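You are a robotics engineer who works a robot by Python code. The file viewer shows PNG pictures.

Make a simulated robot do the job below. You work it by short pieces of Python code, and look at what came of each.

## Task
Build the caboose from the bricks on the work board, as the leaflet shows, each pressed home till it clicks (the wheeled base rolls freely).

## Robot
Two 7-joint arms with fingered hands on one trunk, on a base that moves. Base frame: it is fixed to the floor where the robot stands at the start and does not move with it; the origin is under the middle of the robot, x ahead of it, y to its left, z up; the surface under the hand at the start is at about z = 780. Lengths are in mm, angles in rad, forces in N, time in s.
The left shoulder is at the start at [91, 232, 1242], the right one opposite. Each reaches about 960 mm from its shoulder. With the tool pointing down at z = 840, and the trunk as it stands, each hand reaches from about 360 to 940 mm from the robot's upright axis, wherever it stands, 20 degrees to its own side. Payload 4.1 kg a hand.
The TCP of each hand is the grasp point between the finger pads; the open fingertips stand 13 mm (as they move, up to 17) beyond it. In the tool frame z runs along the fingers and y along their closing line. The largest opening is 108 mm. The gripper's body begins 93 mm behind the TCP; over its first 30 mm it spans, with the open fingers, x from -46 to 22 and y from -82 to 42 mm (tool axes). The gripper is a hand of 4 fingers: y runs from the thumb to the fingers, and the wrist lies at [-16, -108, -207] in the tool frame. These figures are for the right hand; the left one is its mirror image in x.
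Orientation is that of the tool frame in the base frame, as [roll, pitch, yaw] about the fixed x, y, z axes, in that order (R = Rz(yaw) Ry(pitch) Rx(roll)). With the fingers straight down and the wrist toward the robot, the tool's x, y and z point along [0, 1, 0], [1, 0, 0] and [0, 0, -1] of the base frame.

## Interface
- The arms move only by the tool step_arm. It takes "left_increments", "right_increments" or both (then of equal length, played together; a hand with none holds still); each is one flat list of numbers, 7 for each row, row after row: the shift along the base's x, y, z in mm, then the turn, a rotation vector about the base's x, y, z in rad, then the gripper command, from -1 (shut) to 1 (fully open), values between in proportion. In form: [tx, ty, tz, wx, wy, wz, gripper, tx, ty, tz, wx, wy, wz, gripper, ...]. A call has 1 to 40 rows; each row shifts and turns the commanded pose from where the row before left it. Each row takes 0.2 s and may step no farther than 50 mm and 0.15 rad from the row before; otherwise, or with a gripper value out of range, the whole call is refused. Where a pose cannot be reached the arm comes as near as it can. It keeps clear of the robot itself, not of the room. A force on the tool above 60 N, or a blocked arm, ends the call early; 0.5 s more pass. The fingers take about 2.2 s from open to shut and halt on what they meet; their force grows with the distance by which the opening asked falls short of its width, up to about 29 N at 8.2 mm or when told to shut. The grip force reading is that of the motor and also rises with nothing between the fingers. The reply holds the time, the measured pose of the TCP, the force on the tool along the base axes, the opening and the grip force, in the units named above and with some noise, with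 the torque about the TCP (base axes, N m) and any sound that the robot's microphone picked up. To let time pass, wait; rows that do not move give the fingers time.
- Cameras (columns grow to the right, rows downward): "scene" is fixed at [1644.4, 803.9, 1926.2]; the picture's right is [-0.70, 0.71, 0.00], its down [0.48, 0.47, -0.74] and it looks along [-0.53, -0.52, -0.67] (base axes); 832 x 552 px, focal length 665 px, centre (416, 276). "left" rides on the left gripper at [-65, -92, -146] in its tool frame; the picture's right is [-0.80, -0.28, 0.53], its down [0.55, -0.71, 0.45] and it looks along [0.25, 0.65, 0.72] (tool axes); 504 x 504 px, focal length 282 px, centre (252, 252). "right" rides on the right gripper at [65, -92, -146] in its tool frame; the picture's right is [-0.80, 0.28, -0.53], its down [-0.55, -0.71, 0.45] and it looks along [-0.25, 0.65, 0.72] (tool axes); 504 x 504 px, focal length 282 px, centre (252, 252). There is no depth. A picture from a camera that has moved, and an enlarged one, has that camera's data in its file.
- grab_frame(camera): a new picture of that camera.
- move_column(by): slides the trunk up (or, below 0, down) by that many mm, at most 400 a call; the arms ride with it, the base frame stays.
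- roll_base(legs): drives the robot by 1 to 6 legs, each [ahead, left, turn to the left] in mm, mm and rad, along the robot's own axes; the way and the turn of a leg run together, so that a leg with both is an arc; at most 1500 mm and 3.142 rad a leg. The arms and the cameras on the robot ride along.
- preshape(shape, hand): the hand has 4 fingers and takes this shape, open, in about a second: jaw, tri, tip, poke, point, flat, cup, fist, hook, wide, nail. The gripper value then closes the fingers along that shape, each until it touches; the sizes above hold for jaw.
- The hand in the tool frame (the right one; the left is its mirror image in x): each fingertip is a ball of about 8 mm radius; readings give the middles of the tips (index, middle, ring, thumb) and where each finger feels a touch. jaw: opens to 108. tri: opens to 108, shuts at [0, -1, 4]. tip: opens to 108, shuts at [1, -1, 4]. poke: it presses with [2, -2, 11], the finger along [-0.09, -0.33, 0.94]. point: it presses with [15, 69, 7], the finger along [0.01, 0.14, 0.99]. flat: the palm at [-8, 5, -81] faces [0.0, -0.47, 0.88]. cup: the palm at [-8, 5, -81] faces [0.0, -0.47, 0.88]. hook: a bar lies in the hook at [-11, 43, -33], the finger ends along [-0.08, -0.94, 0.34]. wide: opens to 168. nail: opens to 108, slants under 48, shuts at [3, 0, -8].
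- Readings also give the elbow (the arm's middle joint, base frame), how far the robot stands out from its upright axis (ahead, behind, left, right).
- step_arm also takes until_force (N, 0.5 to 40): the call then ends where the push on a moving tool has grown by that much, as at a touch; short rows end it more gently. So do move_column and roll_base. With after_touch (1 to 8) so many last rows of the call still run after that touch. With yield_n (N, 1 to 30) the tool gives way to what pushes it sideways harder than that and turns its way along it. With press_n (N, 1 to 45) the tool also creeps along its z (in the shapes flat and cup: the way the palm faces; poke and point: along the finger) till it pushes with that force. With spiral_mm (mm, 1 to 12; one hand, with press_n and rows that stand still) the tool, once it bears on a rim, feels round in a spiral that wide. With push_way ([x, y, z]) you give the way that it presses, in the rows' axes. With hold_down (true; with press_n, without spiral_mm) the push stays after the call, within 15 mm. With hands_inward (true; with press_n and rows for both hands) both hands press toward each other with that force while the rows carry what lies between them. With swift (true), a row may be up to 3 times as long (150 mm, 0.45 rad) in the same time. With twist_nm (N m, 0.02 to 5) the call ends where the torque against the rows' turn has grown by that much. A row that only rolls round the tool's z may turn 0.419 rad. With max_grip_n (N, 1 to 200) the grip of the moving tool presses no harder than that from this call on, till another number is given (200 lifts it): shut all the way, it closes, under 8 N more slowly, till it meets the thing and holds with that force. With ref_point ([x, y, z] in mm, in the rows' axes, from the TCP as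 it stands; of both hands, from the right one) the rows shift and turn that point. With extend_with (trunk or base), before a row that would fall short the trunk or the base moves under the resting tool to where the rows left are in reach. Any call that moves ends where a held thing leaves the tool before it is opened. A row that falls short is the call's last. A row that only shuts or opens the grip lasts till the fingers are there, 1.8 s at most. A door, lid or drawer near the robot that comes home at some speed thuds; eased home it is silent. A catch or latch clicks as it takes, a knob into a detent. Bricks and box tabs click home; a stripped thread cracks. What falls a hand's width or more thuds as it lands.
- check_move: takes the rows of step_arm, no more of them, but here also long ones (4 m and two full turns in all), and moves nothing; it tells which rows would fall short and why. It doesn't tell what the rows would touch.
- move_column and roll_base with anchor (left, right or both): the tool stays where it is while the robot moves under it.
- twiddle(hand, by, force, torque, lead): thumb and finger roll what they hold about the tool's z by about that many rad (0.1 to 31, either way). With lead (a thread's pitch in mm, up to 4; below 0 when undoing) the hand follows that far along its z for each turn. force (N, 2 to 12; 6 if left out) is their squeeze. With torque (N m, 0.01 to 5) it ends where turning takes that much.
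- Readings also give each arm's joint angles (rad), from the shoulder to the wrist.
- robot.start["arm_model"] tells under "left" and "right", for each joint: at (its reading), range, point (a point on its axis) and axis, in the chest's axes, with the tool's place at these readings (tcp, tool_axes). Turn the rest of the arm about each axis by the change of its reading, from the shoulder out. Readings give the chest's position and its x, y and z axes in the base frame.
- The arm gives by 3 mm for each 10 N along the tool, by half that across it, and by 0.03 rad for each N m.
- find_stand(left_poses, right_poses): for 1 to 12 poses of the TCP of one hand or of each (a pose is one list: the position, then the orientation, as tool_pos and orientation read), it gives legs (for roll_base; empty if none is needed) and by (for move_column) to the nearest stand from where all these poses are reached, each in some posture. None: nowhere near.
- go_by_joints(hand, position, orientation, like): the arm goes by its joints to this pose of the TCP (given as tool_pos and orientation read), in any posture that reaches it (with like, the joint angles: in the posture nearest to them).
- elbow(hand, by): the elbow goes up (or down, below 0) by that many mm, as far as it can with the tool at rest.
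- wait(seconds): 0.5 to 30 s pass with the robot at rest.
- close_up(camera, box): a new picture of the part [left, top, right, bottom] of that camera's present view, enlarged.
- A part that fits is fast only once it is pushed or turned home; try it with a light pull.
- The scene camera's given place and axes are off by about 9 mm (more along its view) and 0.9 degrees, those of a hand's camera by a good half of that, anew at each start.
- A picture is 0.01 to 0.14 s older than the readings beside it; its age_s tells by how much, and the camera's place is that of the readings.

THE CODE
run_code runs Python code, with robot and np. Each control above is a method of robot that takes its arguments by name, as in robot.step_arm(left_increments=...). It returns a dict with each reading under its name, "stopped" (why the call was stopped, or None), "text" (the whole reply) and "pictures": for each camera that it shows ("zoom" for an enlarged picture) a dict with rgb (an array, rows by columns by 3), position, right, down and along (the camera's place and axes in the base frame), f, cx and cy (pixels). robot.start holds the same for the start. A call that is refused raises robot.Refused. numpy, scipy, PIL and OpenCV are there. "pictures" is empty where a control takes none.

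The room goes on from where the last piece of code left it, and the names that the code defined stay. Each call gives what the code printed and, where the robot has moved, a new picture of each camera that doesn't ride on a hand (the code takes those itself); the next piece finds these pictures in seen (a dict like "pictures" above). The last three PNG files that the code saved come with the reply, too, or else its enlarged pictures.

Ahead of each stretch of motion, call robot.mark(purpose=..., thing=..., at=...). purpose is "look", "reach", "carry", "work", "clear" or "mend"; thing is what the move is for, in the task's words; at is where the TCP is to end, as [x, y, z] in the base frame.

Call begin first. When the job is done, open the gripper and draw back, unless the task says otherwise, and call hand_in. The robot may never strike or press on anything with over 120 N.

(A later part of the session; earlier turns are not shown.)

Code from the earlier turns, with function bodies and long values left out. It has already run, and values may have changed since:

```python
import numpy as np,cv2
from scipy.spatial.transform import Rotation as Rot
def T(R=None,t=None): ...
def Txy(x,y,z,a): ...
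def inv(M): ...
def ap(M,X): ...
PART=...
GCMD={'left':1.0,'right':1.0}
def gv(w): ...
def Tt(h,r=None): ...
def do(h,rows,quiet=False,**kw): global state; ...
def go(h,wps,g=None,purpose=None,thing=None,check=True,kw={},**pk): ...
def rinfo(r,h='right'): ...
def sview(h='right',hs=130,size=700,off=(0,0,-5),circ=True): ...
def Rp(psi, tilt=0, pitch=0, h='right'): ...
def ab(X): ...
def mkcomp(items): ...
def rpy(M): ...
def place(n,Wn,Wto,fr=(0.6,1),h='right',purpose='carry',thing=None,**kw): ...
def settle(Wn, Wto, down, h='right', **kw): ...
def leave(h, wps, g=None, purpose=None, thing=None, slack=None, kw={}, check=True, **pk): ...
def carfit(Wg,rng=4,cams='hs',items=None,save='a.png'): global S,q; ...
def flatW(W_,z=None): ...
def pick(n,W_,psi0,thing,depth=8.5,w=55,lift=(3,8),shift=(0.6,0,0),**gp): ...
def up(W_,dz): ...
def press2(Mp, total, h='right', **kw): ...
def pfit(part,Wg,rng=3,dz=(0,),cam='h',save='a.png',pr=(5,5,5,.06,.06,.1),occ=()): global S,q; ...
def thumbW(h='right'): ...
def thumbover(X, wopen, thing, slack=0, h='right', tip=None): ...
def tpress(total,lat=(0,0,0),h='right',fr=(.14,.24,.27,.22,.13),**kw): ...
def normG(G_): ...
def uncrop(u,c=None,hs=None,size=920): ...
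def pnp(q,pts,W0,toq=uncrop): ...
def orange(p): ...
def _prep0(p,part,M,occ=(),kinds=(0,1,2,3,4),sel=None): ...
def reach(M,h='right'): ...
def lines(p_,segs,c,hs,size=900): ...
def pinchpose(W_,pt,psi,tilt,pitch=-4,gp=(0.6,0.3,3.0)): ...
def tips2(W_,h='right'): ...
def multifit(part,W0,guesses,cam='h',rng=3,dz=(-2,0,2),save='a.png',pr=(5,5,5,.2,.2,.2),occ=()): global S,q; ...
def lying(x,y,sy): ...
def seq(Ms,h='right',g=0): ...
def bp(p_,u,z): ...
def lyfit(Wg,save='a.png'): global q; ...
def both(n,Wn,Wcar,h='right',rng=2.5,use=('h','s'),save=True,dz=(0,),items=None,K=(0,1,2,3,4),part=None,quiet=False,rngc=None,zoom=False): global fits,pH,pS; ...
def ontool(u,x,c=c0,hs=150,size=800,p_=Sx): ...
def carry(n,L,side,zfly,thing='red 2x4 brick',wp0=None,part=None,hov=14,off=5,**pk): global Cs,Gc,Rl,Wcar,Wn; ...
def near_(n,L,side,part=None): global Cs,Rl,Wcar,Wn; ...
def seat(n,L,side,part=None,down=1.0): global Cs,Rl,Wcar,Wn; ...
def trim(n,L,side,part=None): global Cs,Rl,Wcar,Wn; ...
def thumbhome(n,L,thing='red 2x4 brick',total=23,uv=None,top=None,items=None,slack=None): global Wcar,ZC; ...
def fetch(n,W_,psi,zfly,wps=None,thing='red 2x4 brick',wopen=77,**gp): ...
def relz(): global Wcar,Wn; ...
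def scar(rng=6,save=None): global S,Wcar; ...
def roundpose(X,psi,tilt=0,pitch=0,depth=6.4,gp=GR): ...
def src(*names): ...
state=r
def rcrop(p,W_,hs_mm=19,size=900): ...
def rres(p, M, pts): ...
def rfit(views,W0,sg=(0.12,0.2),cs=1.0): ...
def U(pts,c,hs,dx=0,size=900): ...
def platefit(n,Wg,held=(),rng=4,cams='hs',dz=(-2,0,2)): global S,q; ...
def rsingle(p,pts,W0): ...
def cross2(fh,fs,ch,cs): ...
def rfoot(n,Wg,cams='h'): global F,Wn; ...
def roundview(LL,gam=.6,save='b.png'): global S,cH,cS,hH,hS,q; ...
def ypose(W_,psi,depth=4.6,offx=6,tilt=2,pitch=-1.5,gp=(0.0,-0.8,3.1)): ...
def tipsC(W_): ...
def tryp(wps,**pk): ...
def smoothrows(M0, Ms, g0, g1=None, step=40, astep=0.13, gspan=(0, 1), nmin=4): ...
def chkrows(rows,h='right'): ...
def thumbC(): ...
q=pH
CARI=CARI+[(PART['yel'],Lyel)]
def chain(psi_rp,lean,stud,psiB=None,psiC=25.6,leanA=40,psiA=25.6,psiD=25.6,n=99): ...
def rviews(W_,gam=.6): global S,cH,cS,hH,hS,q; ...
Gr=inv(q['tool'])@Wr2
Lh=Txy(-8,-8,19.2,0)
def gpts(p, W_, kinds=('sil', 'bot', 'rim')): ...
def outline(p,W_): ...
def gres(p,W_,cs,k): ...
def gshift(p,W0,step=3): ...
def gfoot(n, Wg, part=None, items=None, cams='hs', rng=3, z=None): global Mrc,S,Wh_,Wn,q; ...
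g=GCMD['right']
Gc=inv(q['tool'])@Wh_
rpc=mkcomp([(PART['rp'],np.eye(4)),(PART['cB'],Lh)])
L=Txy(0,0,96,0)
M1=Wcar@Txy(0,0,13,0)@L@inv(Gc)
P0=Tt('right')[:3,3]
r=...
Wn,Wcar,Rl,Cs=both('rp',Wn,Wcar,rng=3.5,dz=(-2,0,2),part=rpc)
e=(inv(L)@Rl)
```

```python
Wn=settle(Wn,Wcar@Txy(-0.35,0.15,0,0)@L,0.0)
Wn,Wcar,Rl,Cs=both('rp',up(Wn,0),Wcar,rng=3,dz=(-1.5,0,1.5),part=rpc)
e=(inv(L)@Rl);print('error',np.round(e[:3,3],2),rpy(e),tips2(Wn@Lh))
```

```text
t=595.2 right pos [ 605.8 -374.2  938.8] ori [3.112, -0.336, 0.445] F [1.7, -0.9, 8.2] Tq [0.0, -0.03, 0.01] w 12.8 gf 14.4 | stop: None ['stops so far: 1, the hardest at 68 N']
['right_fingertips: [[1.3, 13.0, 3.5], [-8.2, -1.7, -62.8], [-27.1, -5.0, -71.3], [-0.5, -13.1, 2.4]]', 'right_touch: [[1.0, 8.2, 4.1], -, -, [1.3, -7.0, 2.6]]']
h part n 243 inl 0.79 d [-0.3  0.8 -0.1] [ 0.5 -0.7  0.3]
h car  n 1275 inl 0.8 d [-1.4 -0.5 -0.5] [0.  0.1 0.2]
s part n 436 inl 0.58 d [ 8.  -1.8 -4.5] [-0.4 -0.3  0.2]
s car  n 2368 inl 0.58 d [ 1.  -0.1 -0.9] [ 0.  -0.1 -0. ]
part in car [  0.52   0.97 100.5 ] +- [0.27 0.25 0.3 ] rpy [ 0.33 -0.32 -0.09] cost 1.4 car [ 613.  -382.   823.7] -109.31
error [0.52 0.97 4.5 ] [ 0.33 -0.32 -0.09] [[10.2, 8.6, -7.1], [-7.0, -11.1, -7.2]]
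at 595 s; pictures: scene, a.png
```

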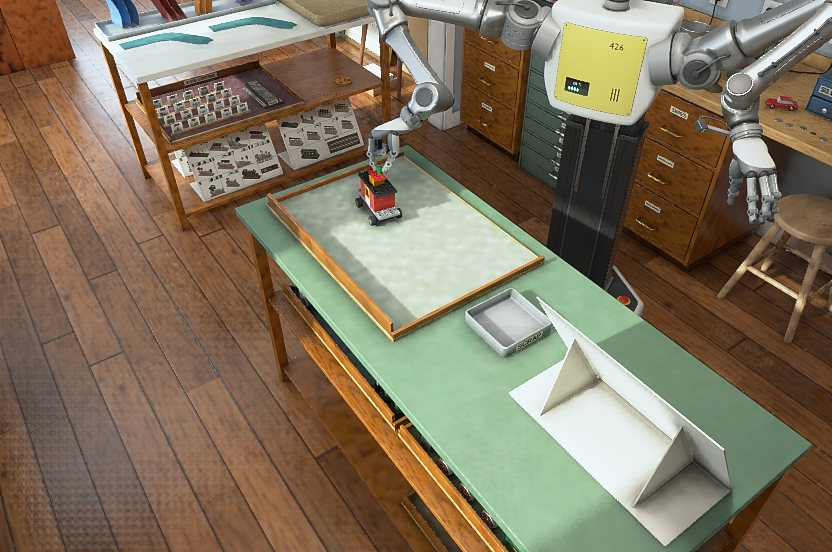

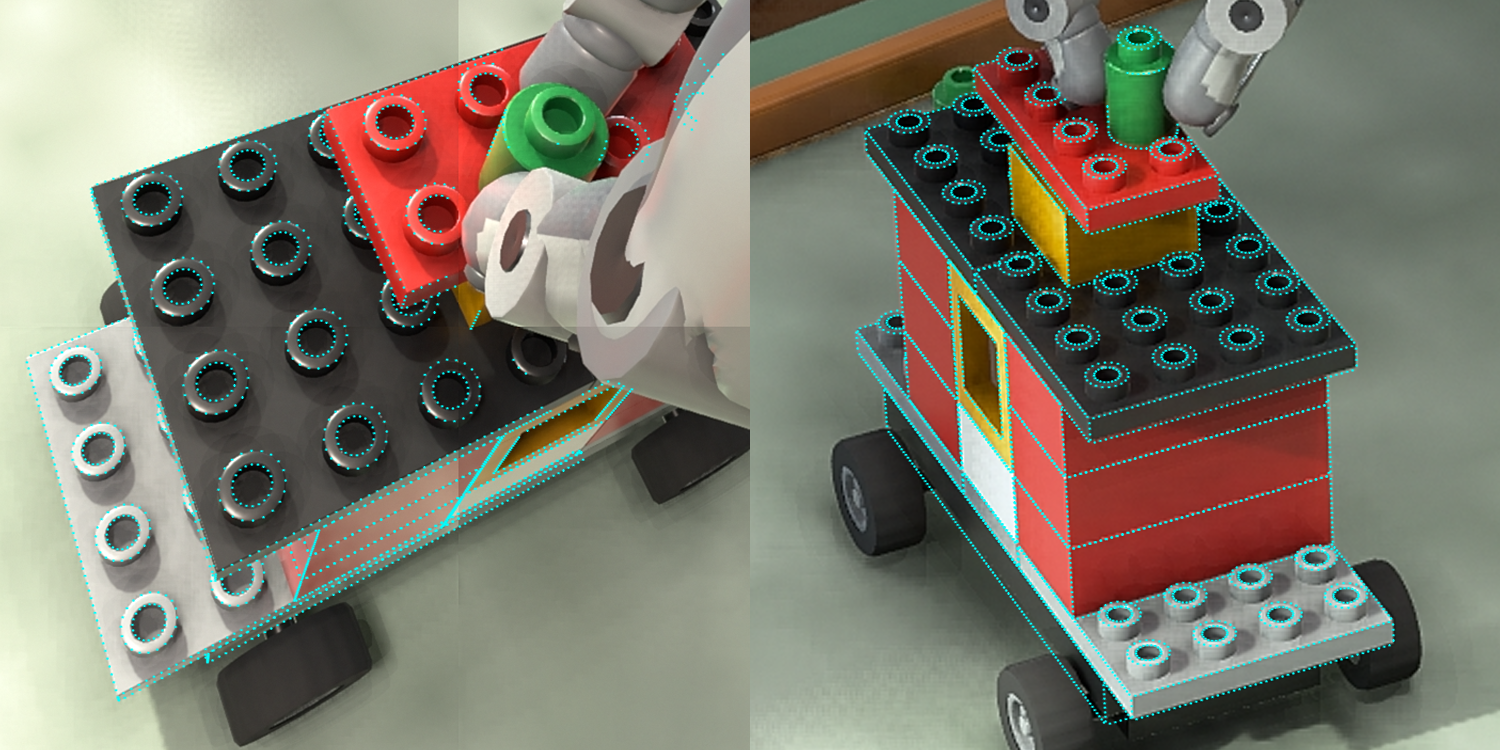

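```python
g=GCMD['right'];d=Wcar[:3,:3]@np.array([-0.3,-0.6,0])
r=do('right',[[0,0,2.0,0,0,0,g],[d[0],d[1],1.6,0,0,0,g],[0,0,0,0,0,0,g],[0,0,-1.2,0,0,0,g],[0,0,-1.6,0,0,0,g],[0,0,-1.2,0,0,0,g]]);rinfo(r)
Wn,Wcar,Rl,Cs=both('rp',Wcar@Txy(0,0,3.5,0)@L,Wcar,rng=3,dz=(-1.5,0,1.5),part=rpc)
e=(inv(L)@Rl);print('error',np.round(e[:3,3],2),rpy(e),tips2(Wn@Lh))
```

```text
t=596.9 right pos [ 604.7 -373.3  938.1] ori [3.11, -0.334, 0.447] F [0.6, -0.5, 5.1] Tq [-0.04, -0.04, 0.0] w 12.8 gf 14.2 | stop: None ['stops so far: 1, the hardest at 68 N']
['right_fingertips: [[1.3, 13.0, 3.5], [-8.2, -1.7, -62.8], [-27.1, -5.0, -71.3], [-0.5, -13.1, 2.4]]', 'right_touch: [[0.5, 7.3, 3.6], -, -, [0.6, -7.3, 1.9]]']
h part n 246 inl 0.83 d [3.  0.4 0.1] [ 3.3 -2.4 -0.2]
h car  n 1275 inl 0.78 d [3.  0.8 0.2] [ 0.1  0.1 -0.1]
s part n 432 inl 0.52 d [ 6.5 -1.7 -3.5] [ 3.2 -2.2  0.2]
s car  n 2370 inl 0.58 d [ 3.2 -0.  -0.9] [-0.  -0.1 -0.1]
part in car [-0.19 -0.2  99.39] +- [0.27 0.24 0.3 ] rpy [ 3.06 -2.09  0.1 ] cost 1.0 car [ 612.6 -384.7  823.7] -109.44
error [-0.19 -0.2   3.39] [ 3.06 -2.09  0.1 ] [[8.2, 8.6, -6.7], [-9.1, -11.1, -5.3]]
at 597 s; pictures: scene, a.png
```

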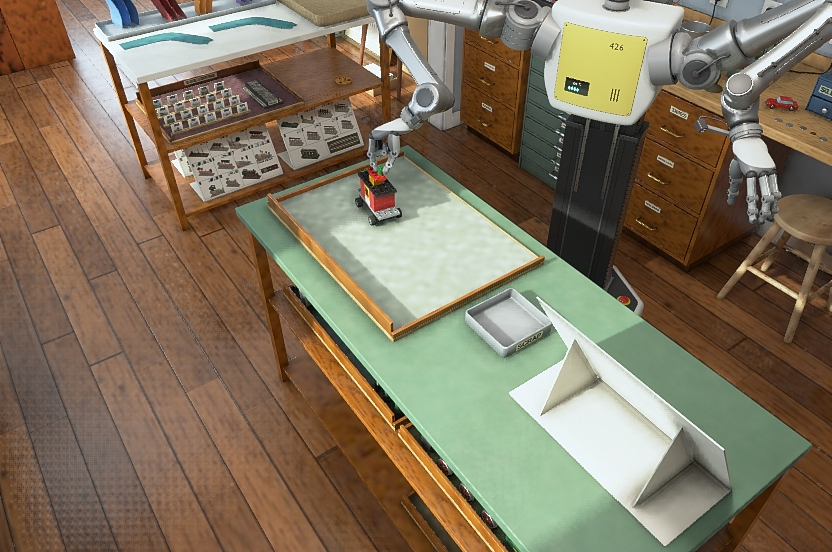

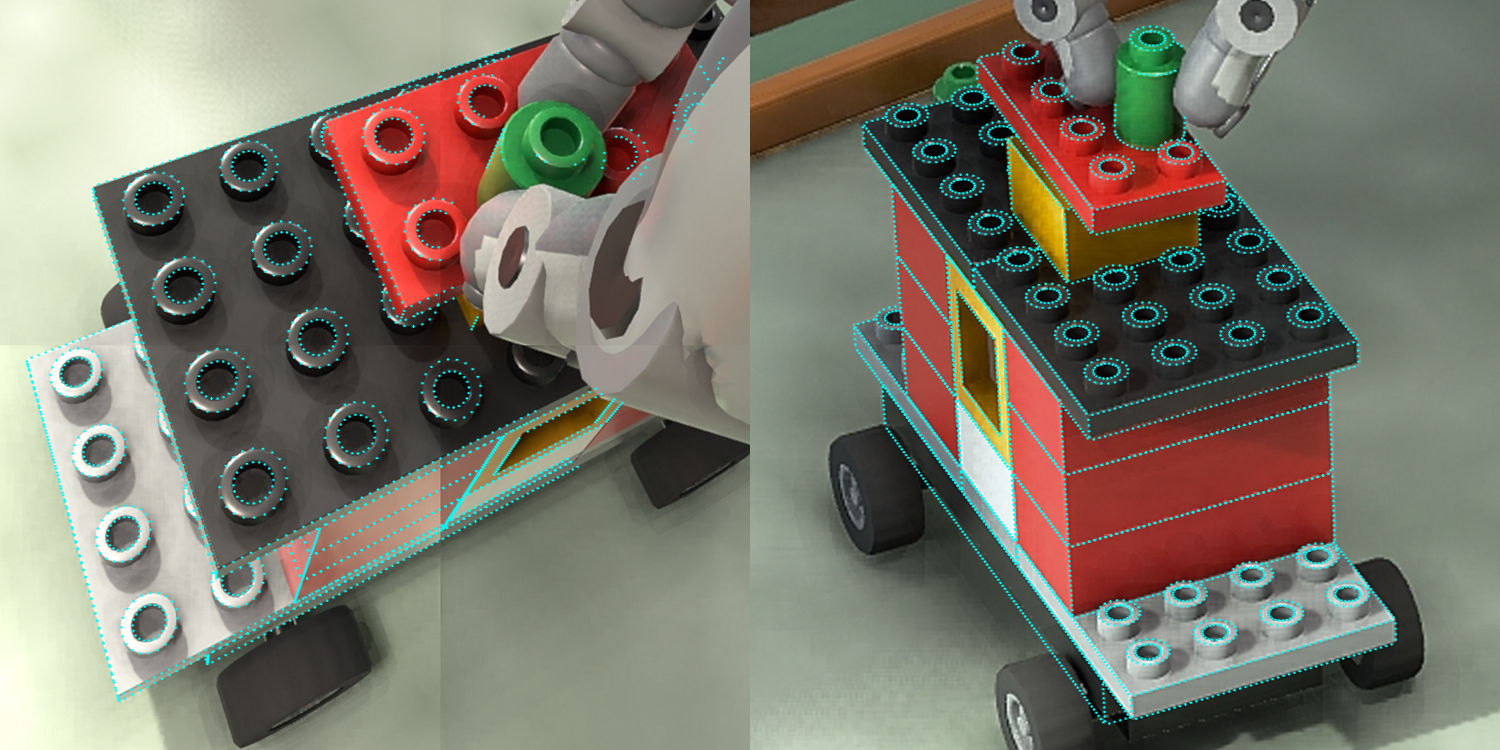

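```python
def tiltrows(sch,axis,pivot,g=None):
    # sch: (degrees, dz) per row; turn about axis through pivot, which rides with the tool
    g=GCMD['right'] if g is None else g;rel=Tt('right')[:3,3]-pivot;rows=[]
    for a,dz in sch:
        rv=np.array(axis)*np.radians(a);rel2=Rot.from_rotvec(rv).apply(rel);rows.append(list(rel2-rel+[0,0,dz])+list(rv)+[g]);rel=rel2
    return rows
psiN=np.degrees(np.arctan2(Tt('right')[1,1],Tt('right')[0,1]));axP=Rp(psiN)[:,0]
rows=tiltrows([(1.5,-1.8),(1.5,-2.2),(1.2,-2.2),(0.8,-1.8),(0,-1.0)],axP,ap(Wn,[-8,-8,0]),g=gv(3.5))
print(chkrows(rows),np.round(rows[0],3))
robot.mark(purpose='work',thing='red 2x4 plate',at=[float(v) for v in Tt('right')[:3,3]-[0,0,4]])
r=do('right',rows,max_grip_n=19);rinfo(r);print(r['right_joint angles'])
Wn,Wcar,Rl,Cs=both('rp',Wcar@Txy(0,0,1.2,0)@L,Wcar,rng=3,dz=(-1.5,0,1.5),part=PART['rp'])
e=(inv(L)@Rl);print('error',np.round(e[:3,3],2),rpy(e),tips2(Wn@Lh))
sview('right',100,circ=False,off=(0,0,10)).save('b.png')
```

```text
every row is in reach [ 0.17 -0.37 -1.75  0.02  0.01  0.   -0.94]
t=598.4 right pos [ 605.6 -374.7  933.3] ori [-3.083, -0.341, 0.419] F [0.9, 0.3, 18.9] Tq [-0.01, -0.07, -0.07] w 12.8 gf 18.6 | stop: None ['stops so far: 1, the hardest at 68 N']
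['right_fingertips: [[2.3, 11.6, 3.7], [-9.1, -3.0, -62.9], [-27.1, -5.0, -71.3], [-0.5, -13.1, 2.4]]', 'right_touch: [[2.2, 8.6, 4.1], -, -, [1.9, -7.5, 2.4]]']
[1.248, 1.613, -1.871, 2.431, 0.581, -1.388, 2.904]
h part n 242 inl 0.86 d [-1.3 -0.5 -0.6] [ 2.  -0.5  0.1]
h car  n 1206 inl 0.76 d [-1.4 -0.6 -0.1] [-0.1  0.1  0.1]
s part n 405 inl 0.47 d [-1.6 -0.2 -0.8] [ 1.2 -0.2  0.2]
s car  n 2329 inl 0.57 d [-0.8 -0.4 -0.7] [ 0.  -0.1 -0. ]
part in car [-0.09 -0.05 96.69] +- [0.25 0.23 0.31] rpy [ 1.57 -0.08  0.13] cost 0.6 car [ 612.7 -383.3  823.7] -109.42
error [-0.09 -0.05  0.69] [ 1.57 -0.08  0.13] [[8.1, 9.3, -9.6], [-7.4, -10.1, -7.4]]
at 599 s; pictures: scene, a.png, b.png
```

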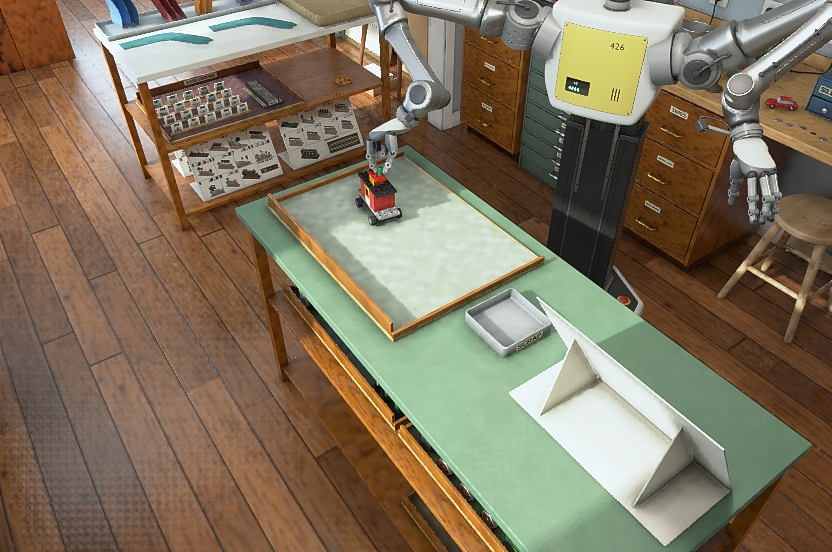

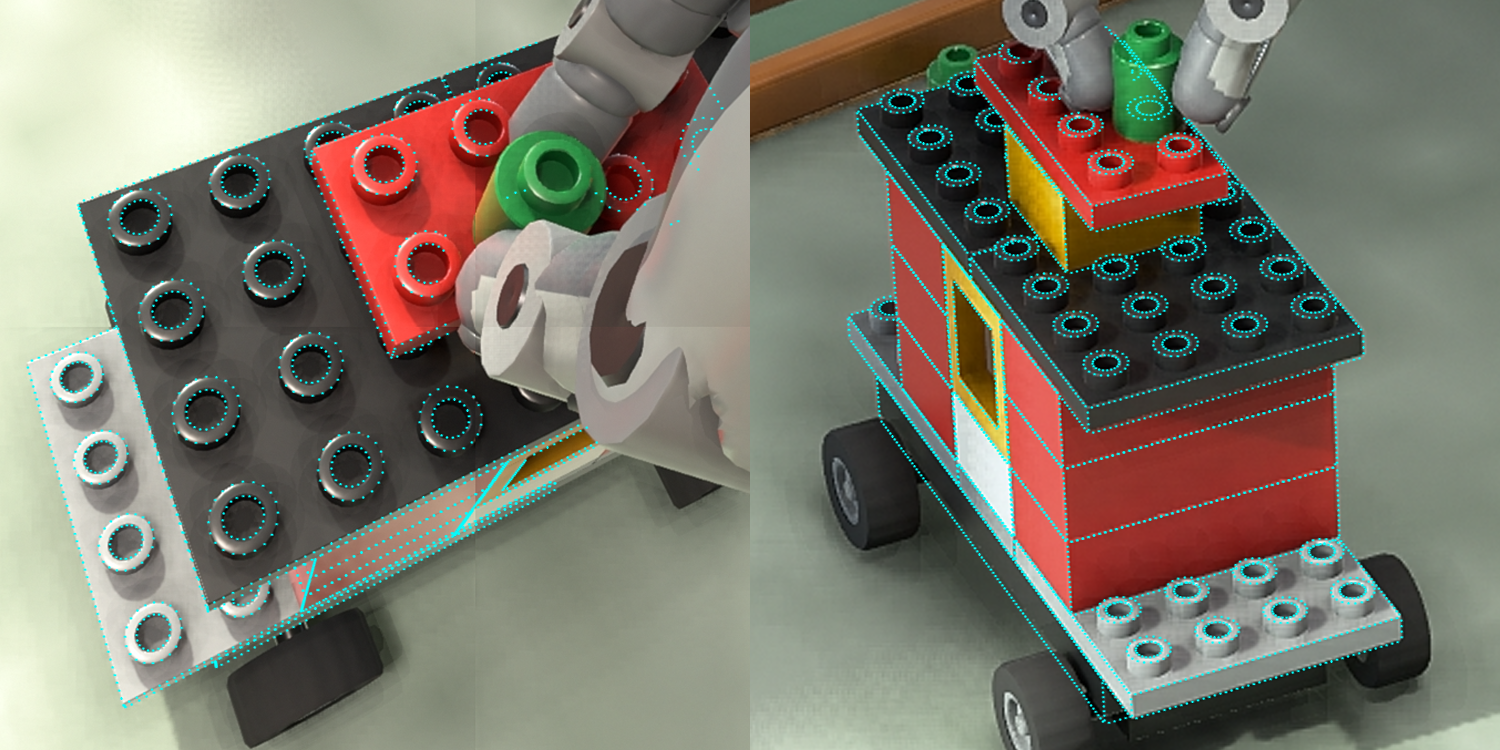

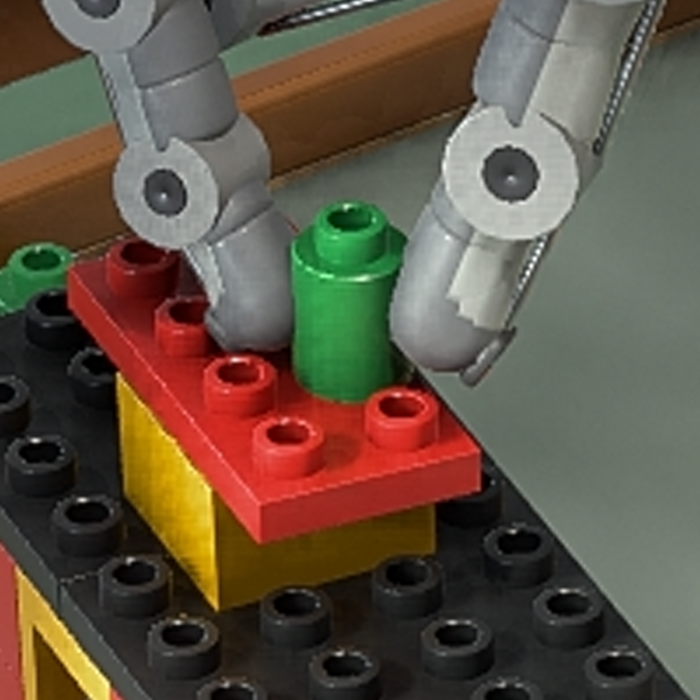

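```python
rows=tiltrows([(0.8,-1.2),(0.7,-1.0),(0,-0.6)],axP,ap(Wn,[-8,-8,0]))
for k,w in enumerate((.5,.4,0)):rows[k][0]+=Wcar[0,1]*w;rows[k][1]+=Wcar[1,1]*w
r=do('right',rows);rinfo(r);print(r['right_joint angles'])
Wn,Wcar,Rl,Cs=both('rp',Wcar@L,Wcar,rng=3,dz=(-1.5,0,1.5),part=PART['rp'])
e=(inv(L)@Rl);print('error',np.round(e[:3,3],2),rpy(e),tips2(Wn@Lh))
sview('right',100,circ=False,off=(0,0,10)).save('b.png')
```

```text
t=599.7 right pos [ 607.4 -375.1  931.8] ori [-3.055, -0.343, 0.41] F [-0.6, 0.4, 21.3] Tq [-0.01, -0.07, -0.02] w 14.4 gf 19.2 | stop: None ['heard: click', 'stops so far: 1, the hardest at 68 N']
['right_fingertips: [[2.8, 10.1, 2.9], [-9.1, -3.0, -62.9], [-27.1, -5.0, -71.3], [-0.1, -14.6, 2.6]]', 'right_touch: [[2.0, 7.7, 3.8], -, -, [1.3, -8.1, 3.5]]']
[1.293, 1.623, -1.918, 2.421, 0.595, -1.342, 2.902]
h part n 239 inl 0.87 d [-0.7 -0.5 -0.3] [ 0.4 -0.4 -0. ]
h car  n 1195 inl 0.73 d [-0.8 -0.7 -0.5] [-0.   0.1  0. ]
s part n 361 inl 0.44 d [ 2.5 -1.1 -2.7] [ 0.3 -0.4  0.2]
s car  n 2335 inl 0.58 d [-0.5 -0.1 -0.7] [ 0.  -0.1 -0.1]
part in car [-0.06  0.16 96.16] +- [0.25 0.23 0.33] rpy [ 0.39 -0.16  0.1 ] cost 0.7 car [ 612.7 -382.5  823.6] -109.46
error [-0.06  0.16  0.16] [ 0.39 -0.16  0.1 ] [[7.4, 10.0, -9.8], [-8.2, -9.3, -8.3]]
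at 600 s; pictures: scene, a.png, b.png
```

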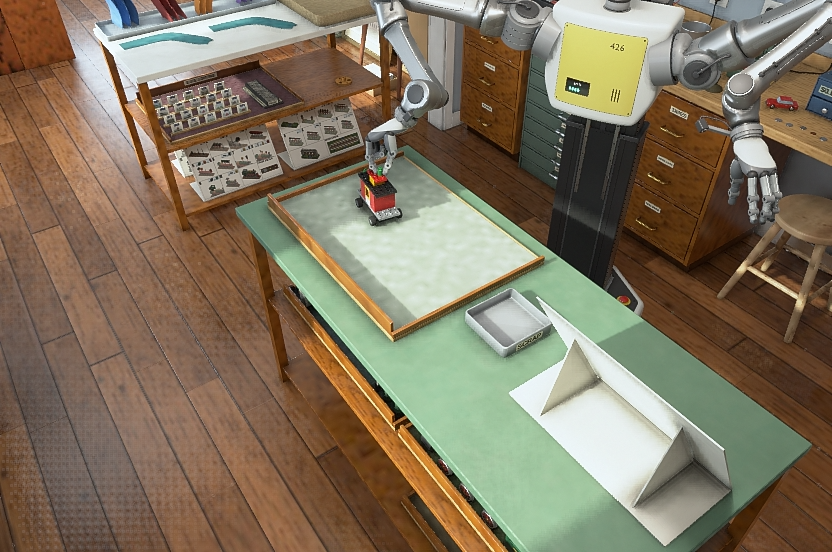

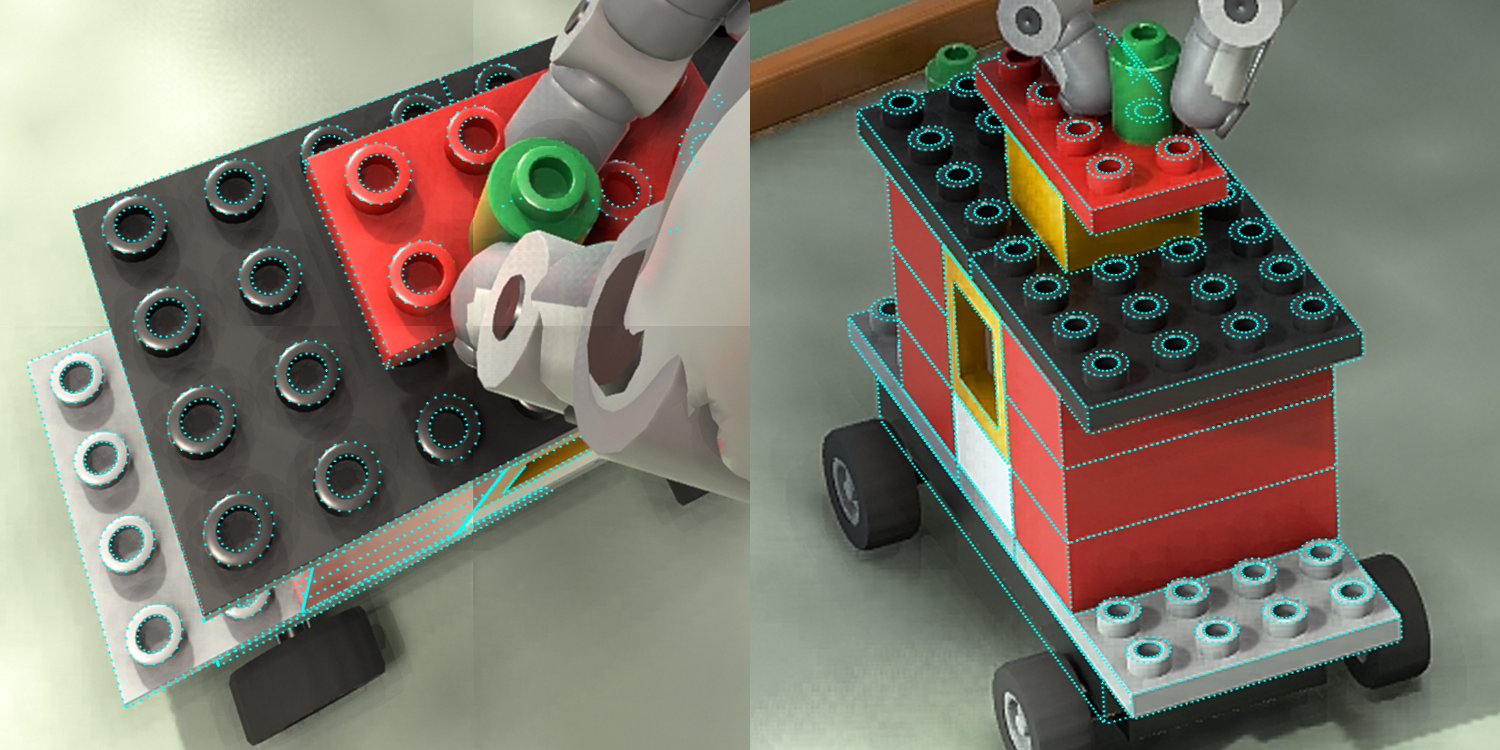

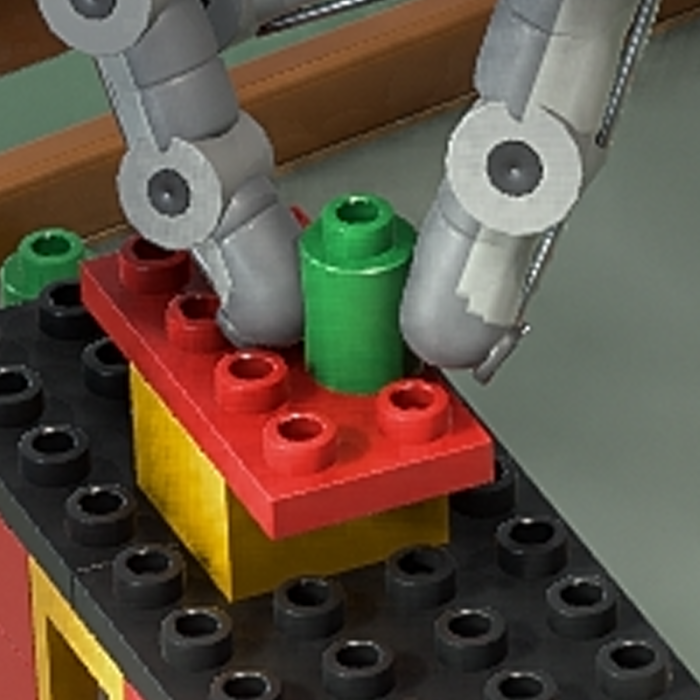

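```python
CARI=CARI+[(PART['rp'],L)]
robot.mark(purpose='work',thing='green round brick',at=[float(v) for v in Tt('right')[:3,3]+[0,0,6]])
rows=tiltrows([(0,3),(0.5,3.5),(1,3),(1.5,1.5),(1,1.5),(0,1.2),(0,0),(0,0)],axP,ap(Wn,[-2.5,-2.5,0]),g=gv(5.5))
r=do('right',rows,max_grip_n=14);rinfo(r);print(r['right_joint angles'])
Wcar2=carfit(Wcar,rng=4,cams='hs')
sview('right',100,circ=False,off=(0,0,10)).save('b.png')
```

```text
t=601.8 right pos [ 605.9 -377.5  937.3] ori [-2.972, -0.326, 0.386] F [0.0, 0.4, -2.0] Tq [-0.04, 0.01, 0.02] w 11.2 gf 14.0 | stop: None ['heard: pop', 'stops so far: 1, the hardest at 68 N']
['right_mean force: [-0.04, 0.17, -1.95]', 'right_fingertips: [[2.3, 10.9, 3.7], [-9.1, -3.0, -62.9], [-27.1, -5.0, -71.3], [-0.1, -14.6, 2.6]]', 'right_touch: [[1.4, 6.8, 4.2], -, -, [-0.1, -9.0, 3.4]]']
[1.311, 1.669, -1.892, 2.419, 0.682, -1.264, 2.843]
h 1378 0.62 [ 612.4 -380.7  825.3] [  -0.59    0.85 -107.98]
s 2736 0.53 [ 611.7 -381.2  824.3] [  -0.58    0.64 -108.2 ]
at 602 s; pictures: scene, a.png, b.png
```

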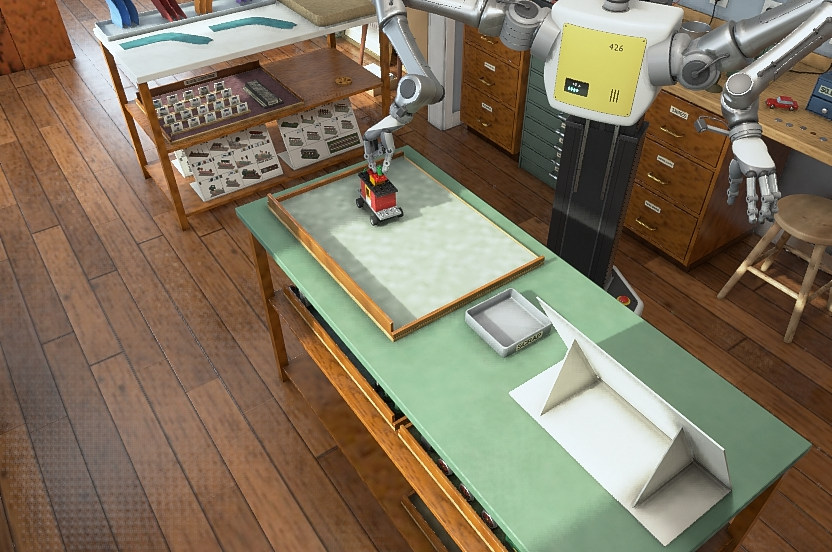

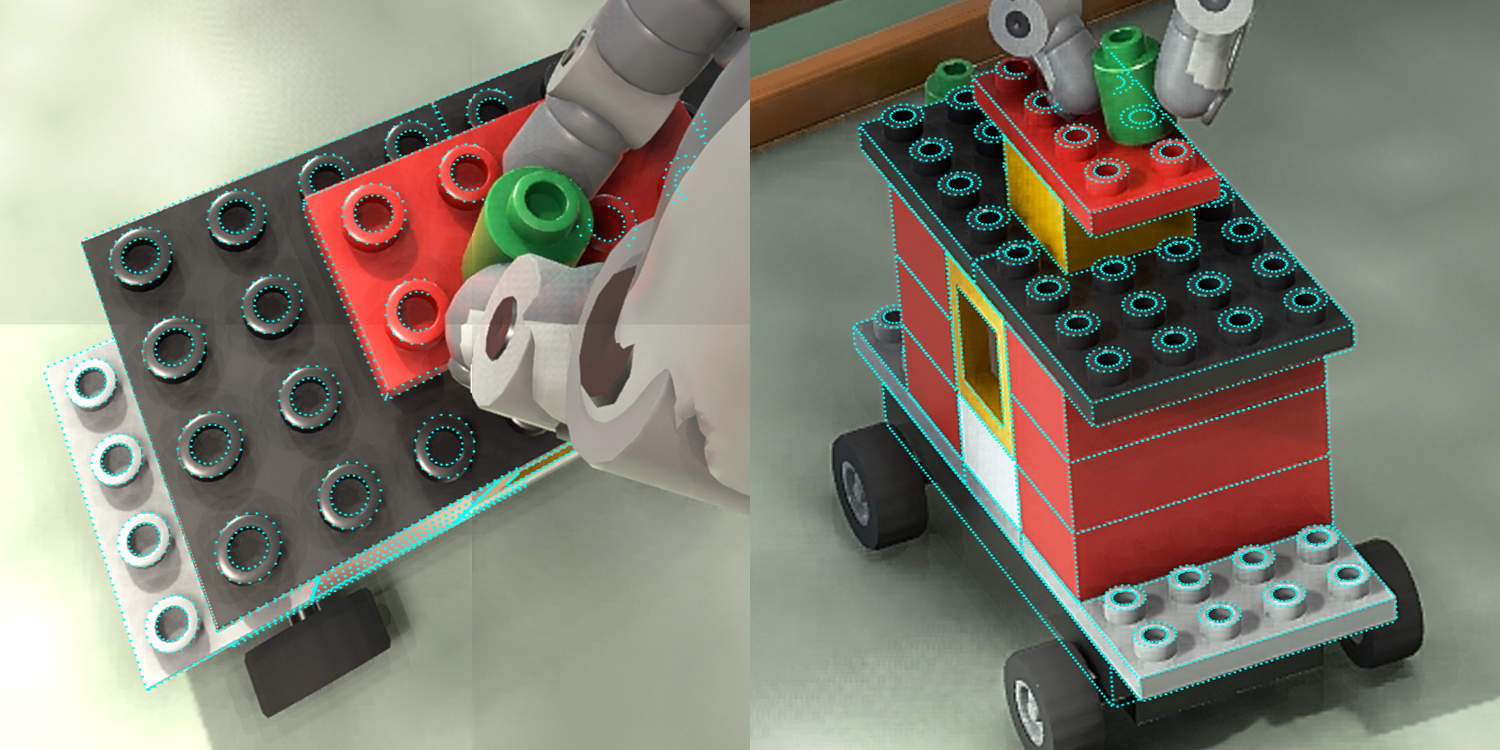

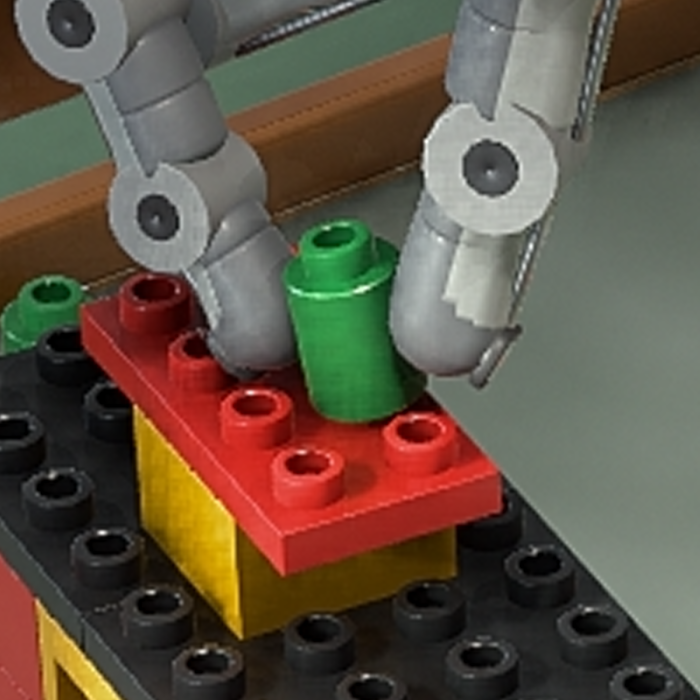

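```python
piv=ap(Wcar2,[-0.5,-0.5,96])
rows=tiltrows([(1.5,-1.6),(2.5,-0.6),(2.5,0),(2.5,0),(1.5,0.4),(0,0),(0,0)],axP,piv)
print(chkrows(rows))
r=do('right',rows);rinfo(r);print(r['right_joint angles'])
Wcar2=carfit(Wcar2,rng=4,cams='hs')
sview('right',100,circ=False,off=(0,0,10)).save('b.png')
```

```text
every row is in reach
t=603.3 right pos [ 606.3 -378.6  936.8] ori [-2.783, -0.315, 0.323] F [0.1, 0.3, 1.0] Tq [-0.06, 0.0, -0.02] w 12.1 gf 13.2 | stop: None ['stops so far: 1, the hardest at 68 N']
['right_mean force: [-0.42, -0.05, 1.12]', 'right_fingertips: [[3.4, 9.9, 4.4], [-9.1, -3.0, -62.9], [-27.1, -5.0, -71.3], [-0.1, -14.6, 2.6]]', 'right_touch: [[2.7, 8.1, 4.5], -, -, [0.7, -10.2, 3.3]]']
[1.314, 1.742, -1.862, 2.365, 0.838, -1.051, 2.733]
h 974 0.6 [ 610.8 -380.8  826.2] [  -1.91   -0.03 -107.05]
s 2705 0.52 [ 611.7 -381.5  825. ] [  -1.67   -0.07 -107.15]
at 603 s; pictures: scene, a.png, b.png
```

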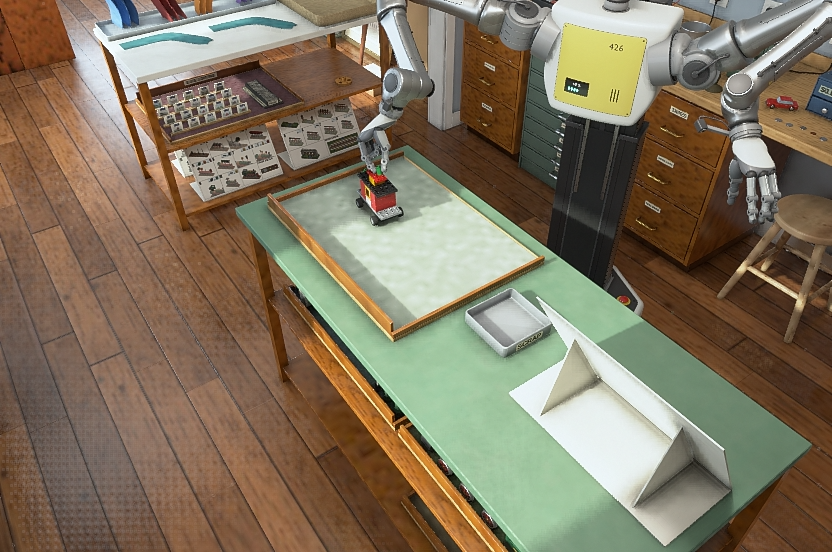

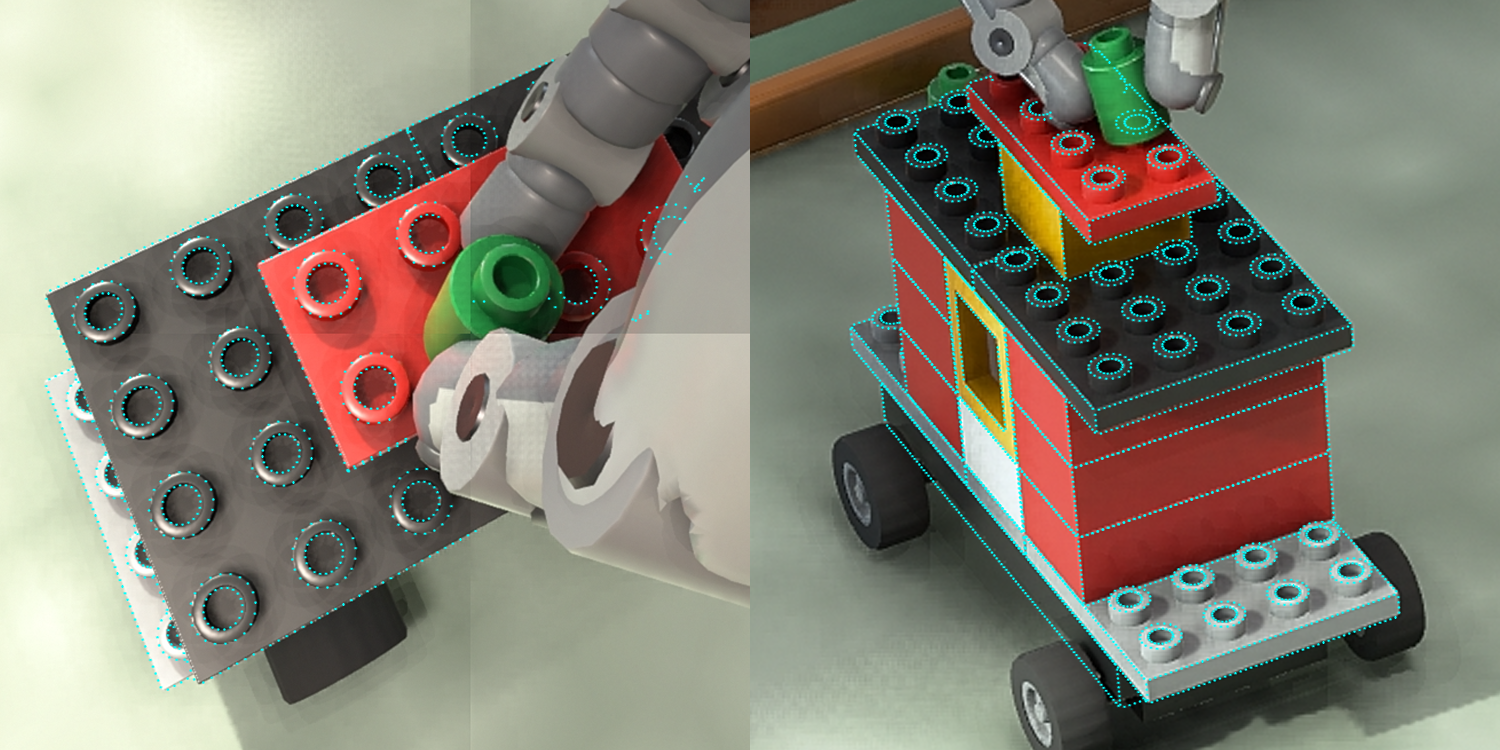

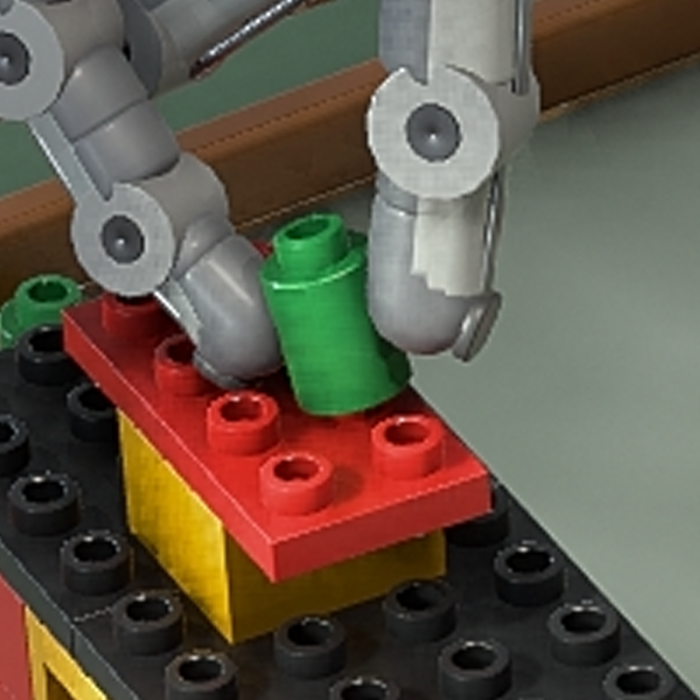

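```python
piv=ap(Wcar2,[-8,-8,99])
rows=tiltrows([(-2,0),(-3,0.2),(-3,0.4),(-2,0.5),(-1,0.4),(0,0),(0,0)],axP,piv)
for k,w in enumerate((.6,.9,.8,.4)):rows[k][0]-=Wcar[0,1]*w;rows[k][1]-=Wcar[1,1]*w
r=do('right',rows);rinfo(r);print(r['right_joint angles'])
Wcar2=carfit(Wcar2,rng=4,cams='hs')
sview('right',100,circ=False,off=(0,0,10)).save('b.png')
```

```text
t=605.2 right pos [ 604.8 -377.1  938.7] ori [-2.979, -0.332, 0.385] F [0.0, -0.3, 0.1] Tq [-0.03, 0.01, -0.02] w 12.2 gf 13.7 | stop: None ['stops so far: 1, the hardest at 68 N']
['right_mean force: [-0.04, -0.03, 0.01]', 'right_fingertips: [[1.1, 10.7, 4.5], [-9.1, -3.0, -62.9], [-27.1, -5.0, -71.3], [-0.1, -14.6, 2.6]]', 'right_touch: [[0.8, 6.3, 4.7], -, -, [0.2, -8.6, 2.8]]']
[1.292, 1.676, -1.871, 2.431, 0.672, -1.278, 2.85]
h 1439 0.61 [ 612.3 -380.2  824. ] [  -0.05    0.13 -109.85]
s 2810 0.54 [ 612.7 -380.5  823.5] [  -0.     -0.09 -110.04]
at 605 s; pictures: scene, a.png, b.png
```

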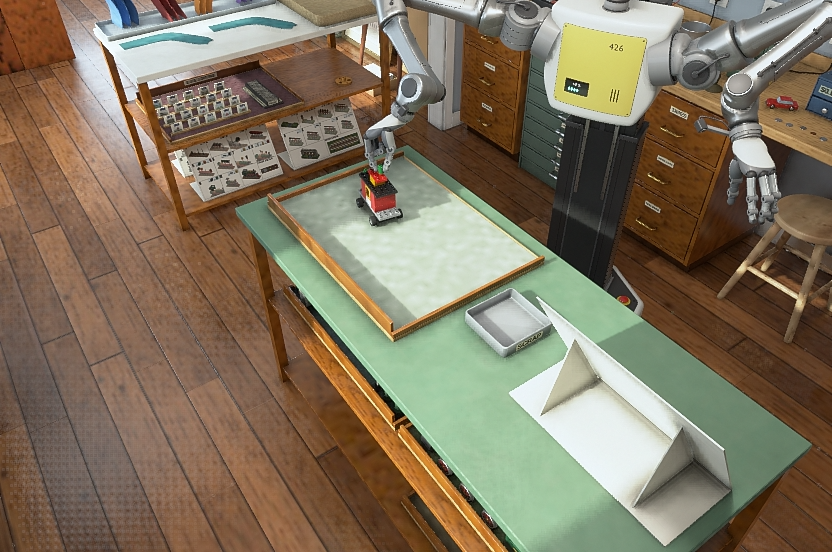

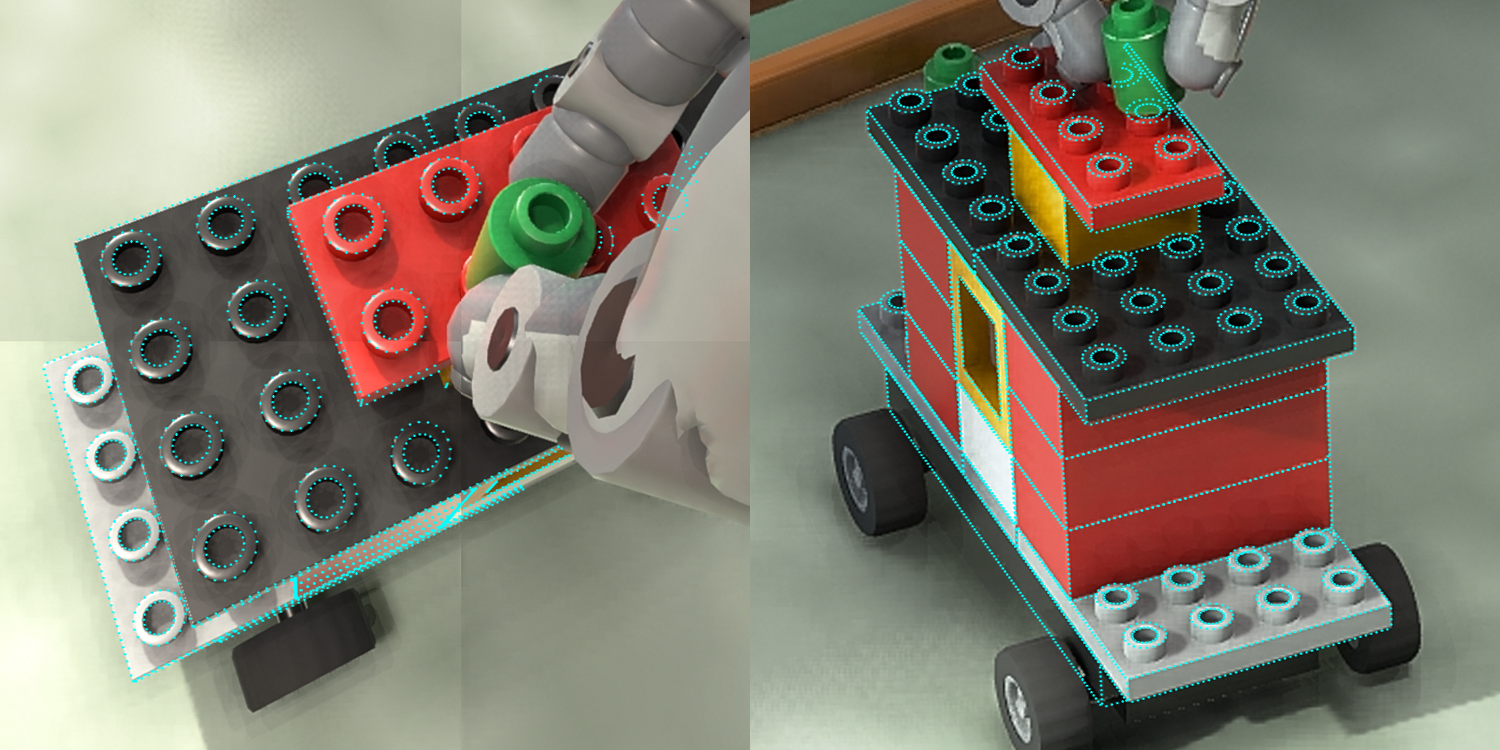

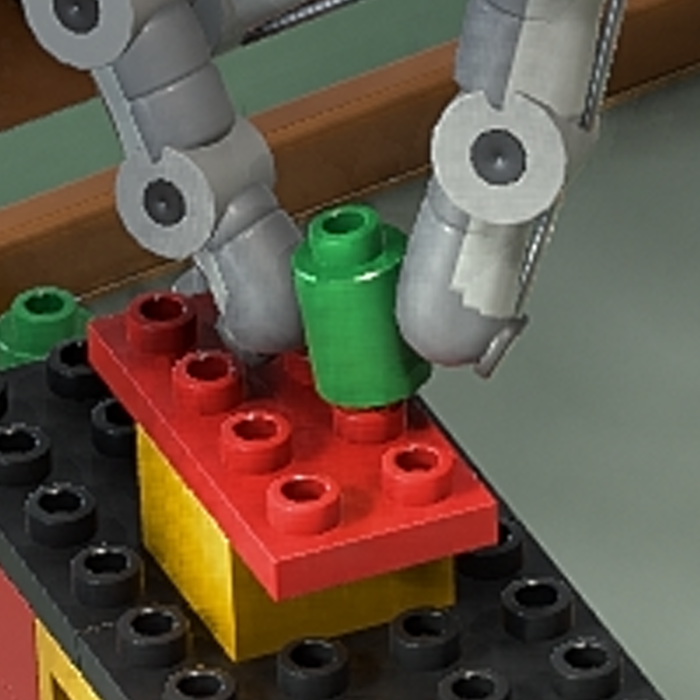

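```python
Wcar=Txy(612.6,-380.2,823.7,np.radians(-109.95))
Wn=Tt('right')@T(None,np.array([1,-1,-3]))@Gr;rviews(Wn)
```

```text
at 605 s; pictures: a.png
```

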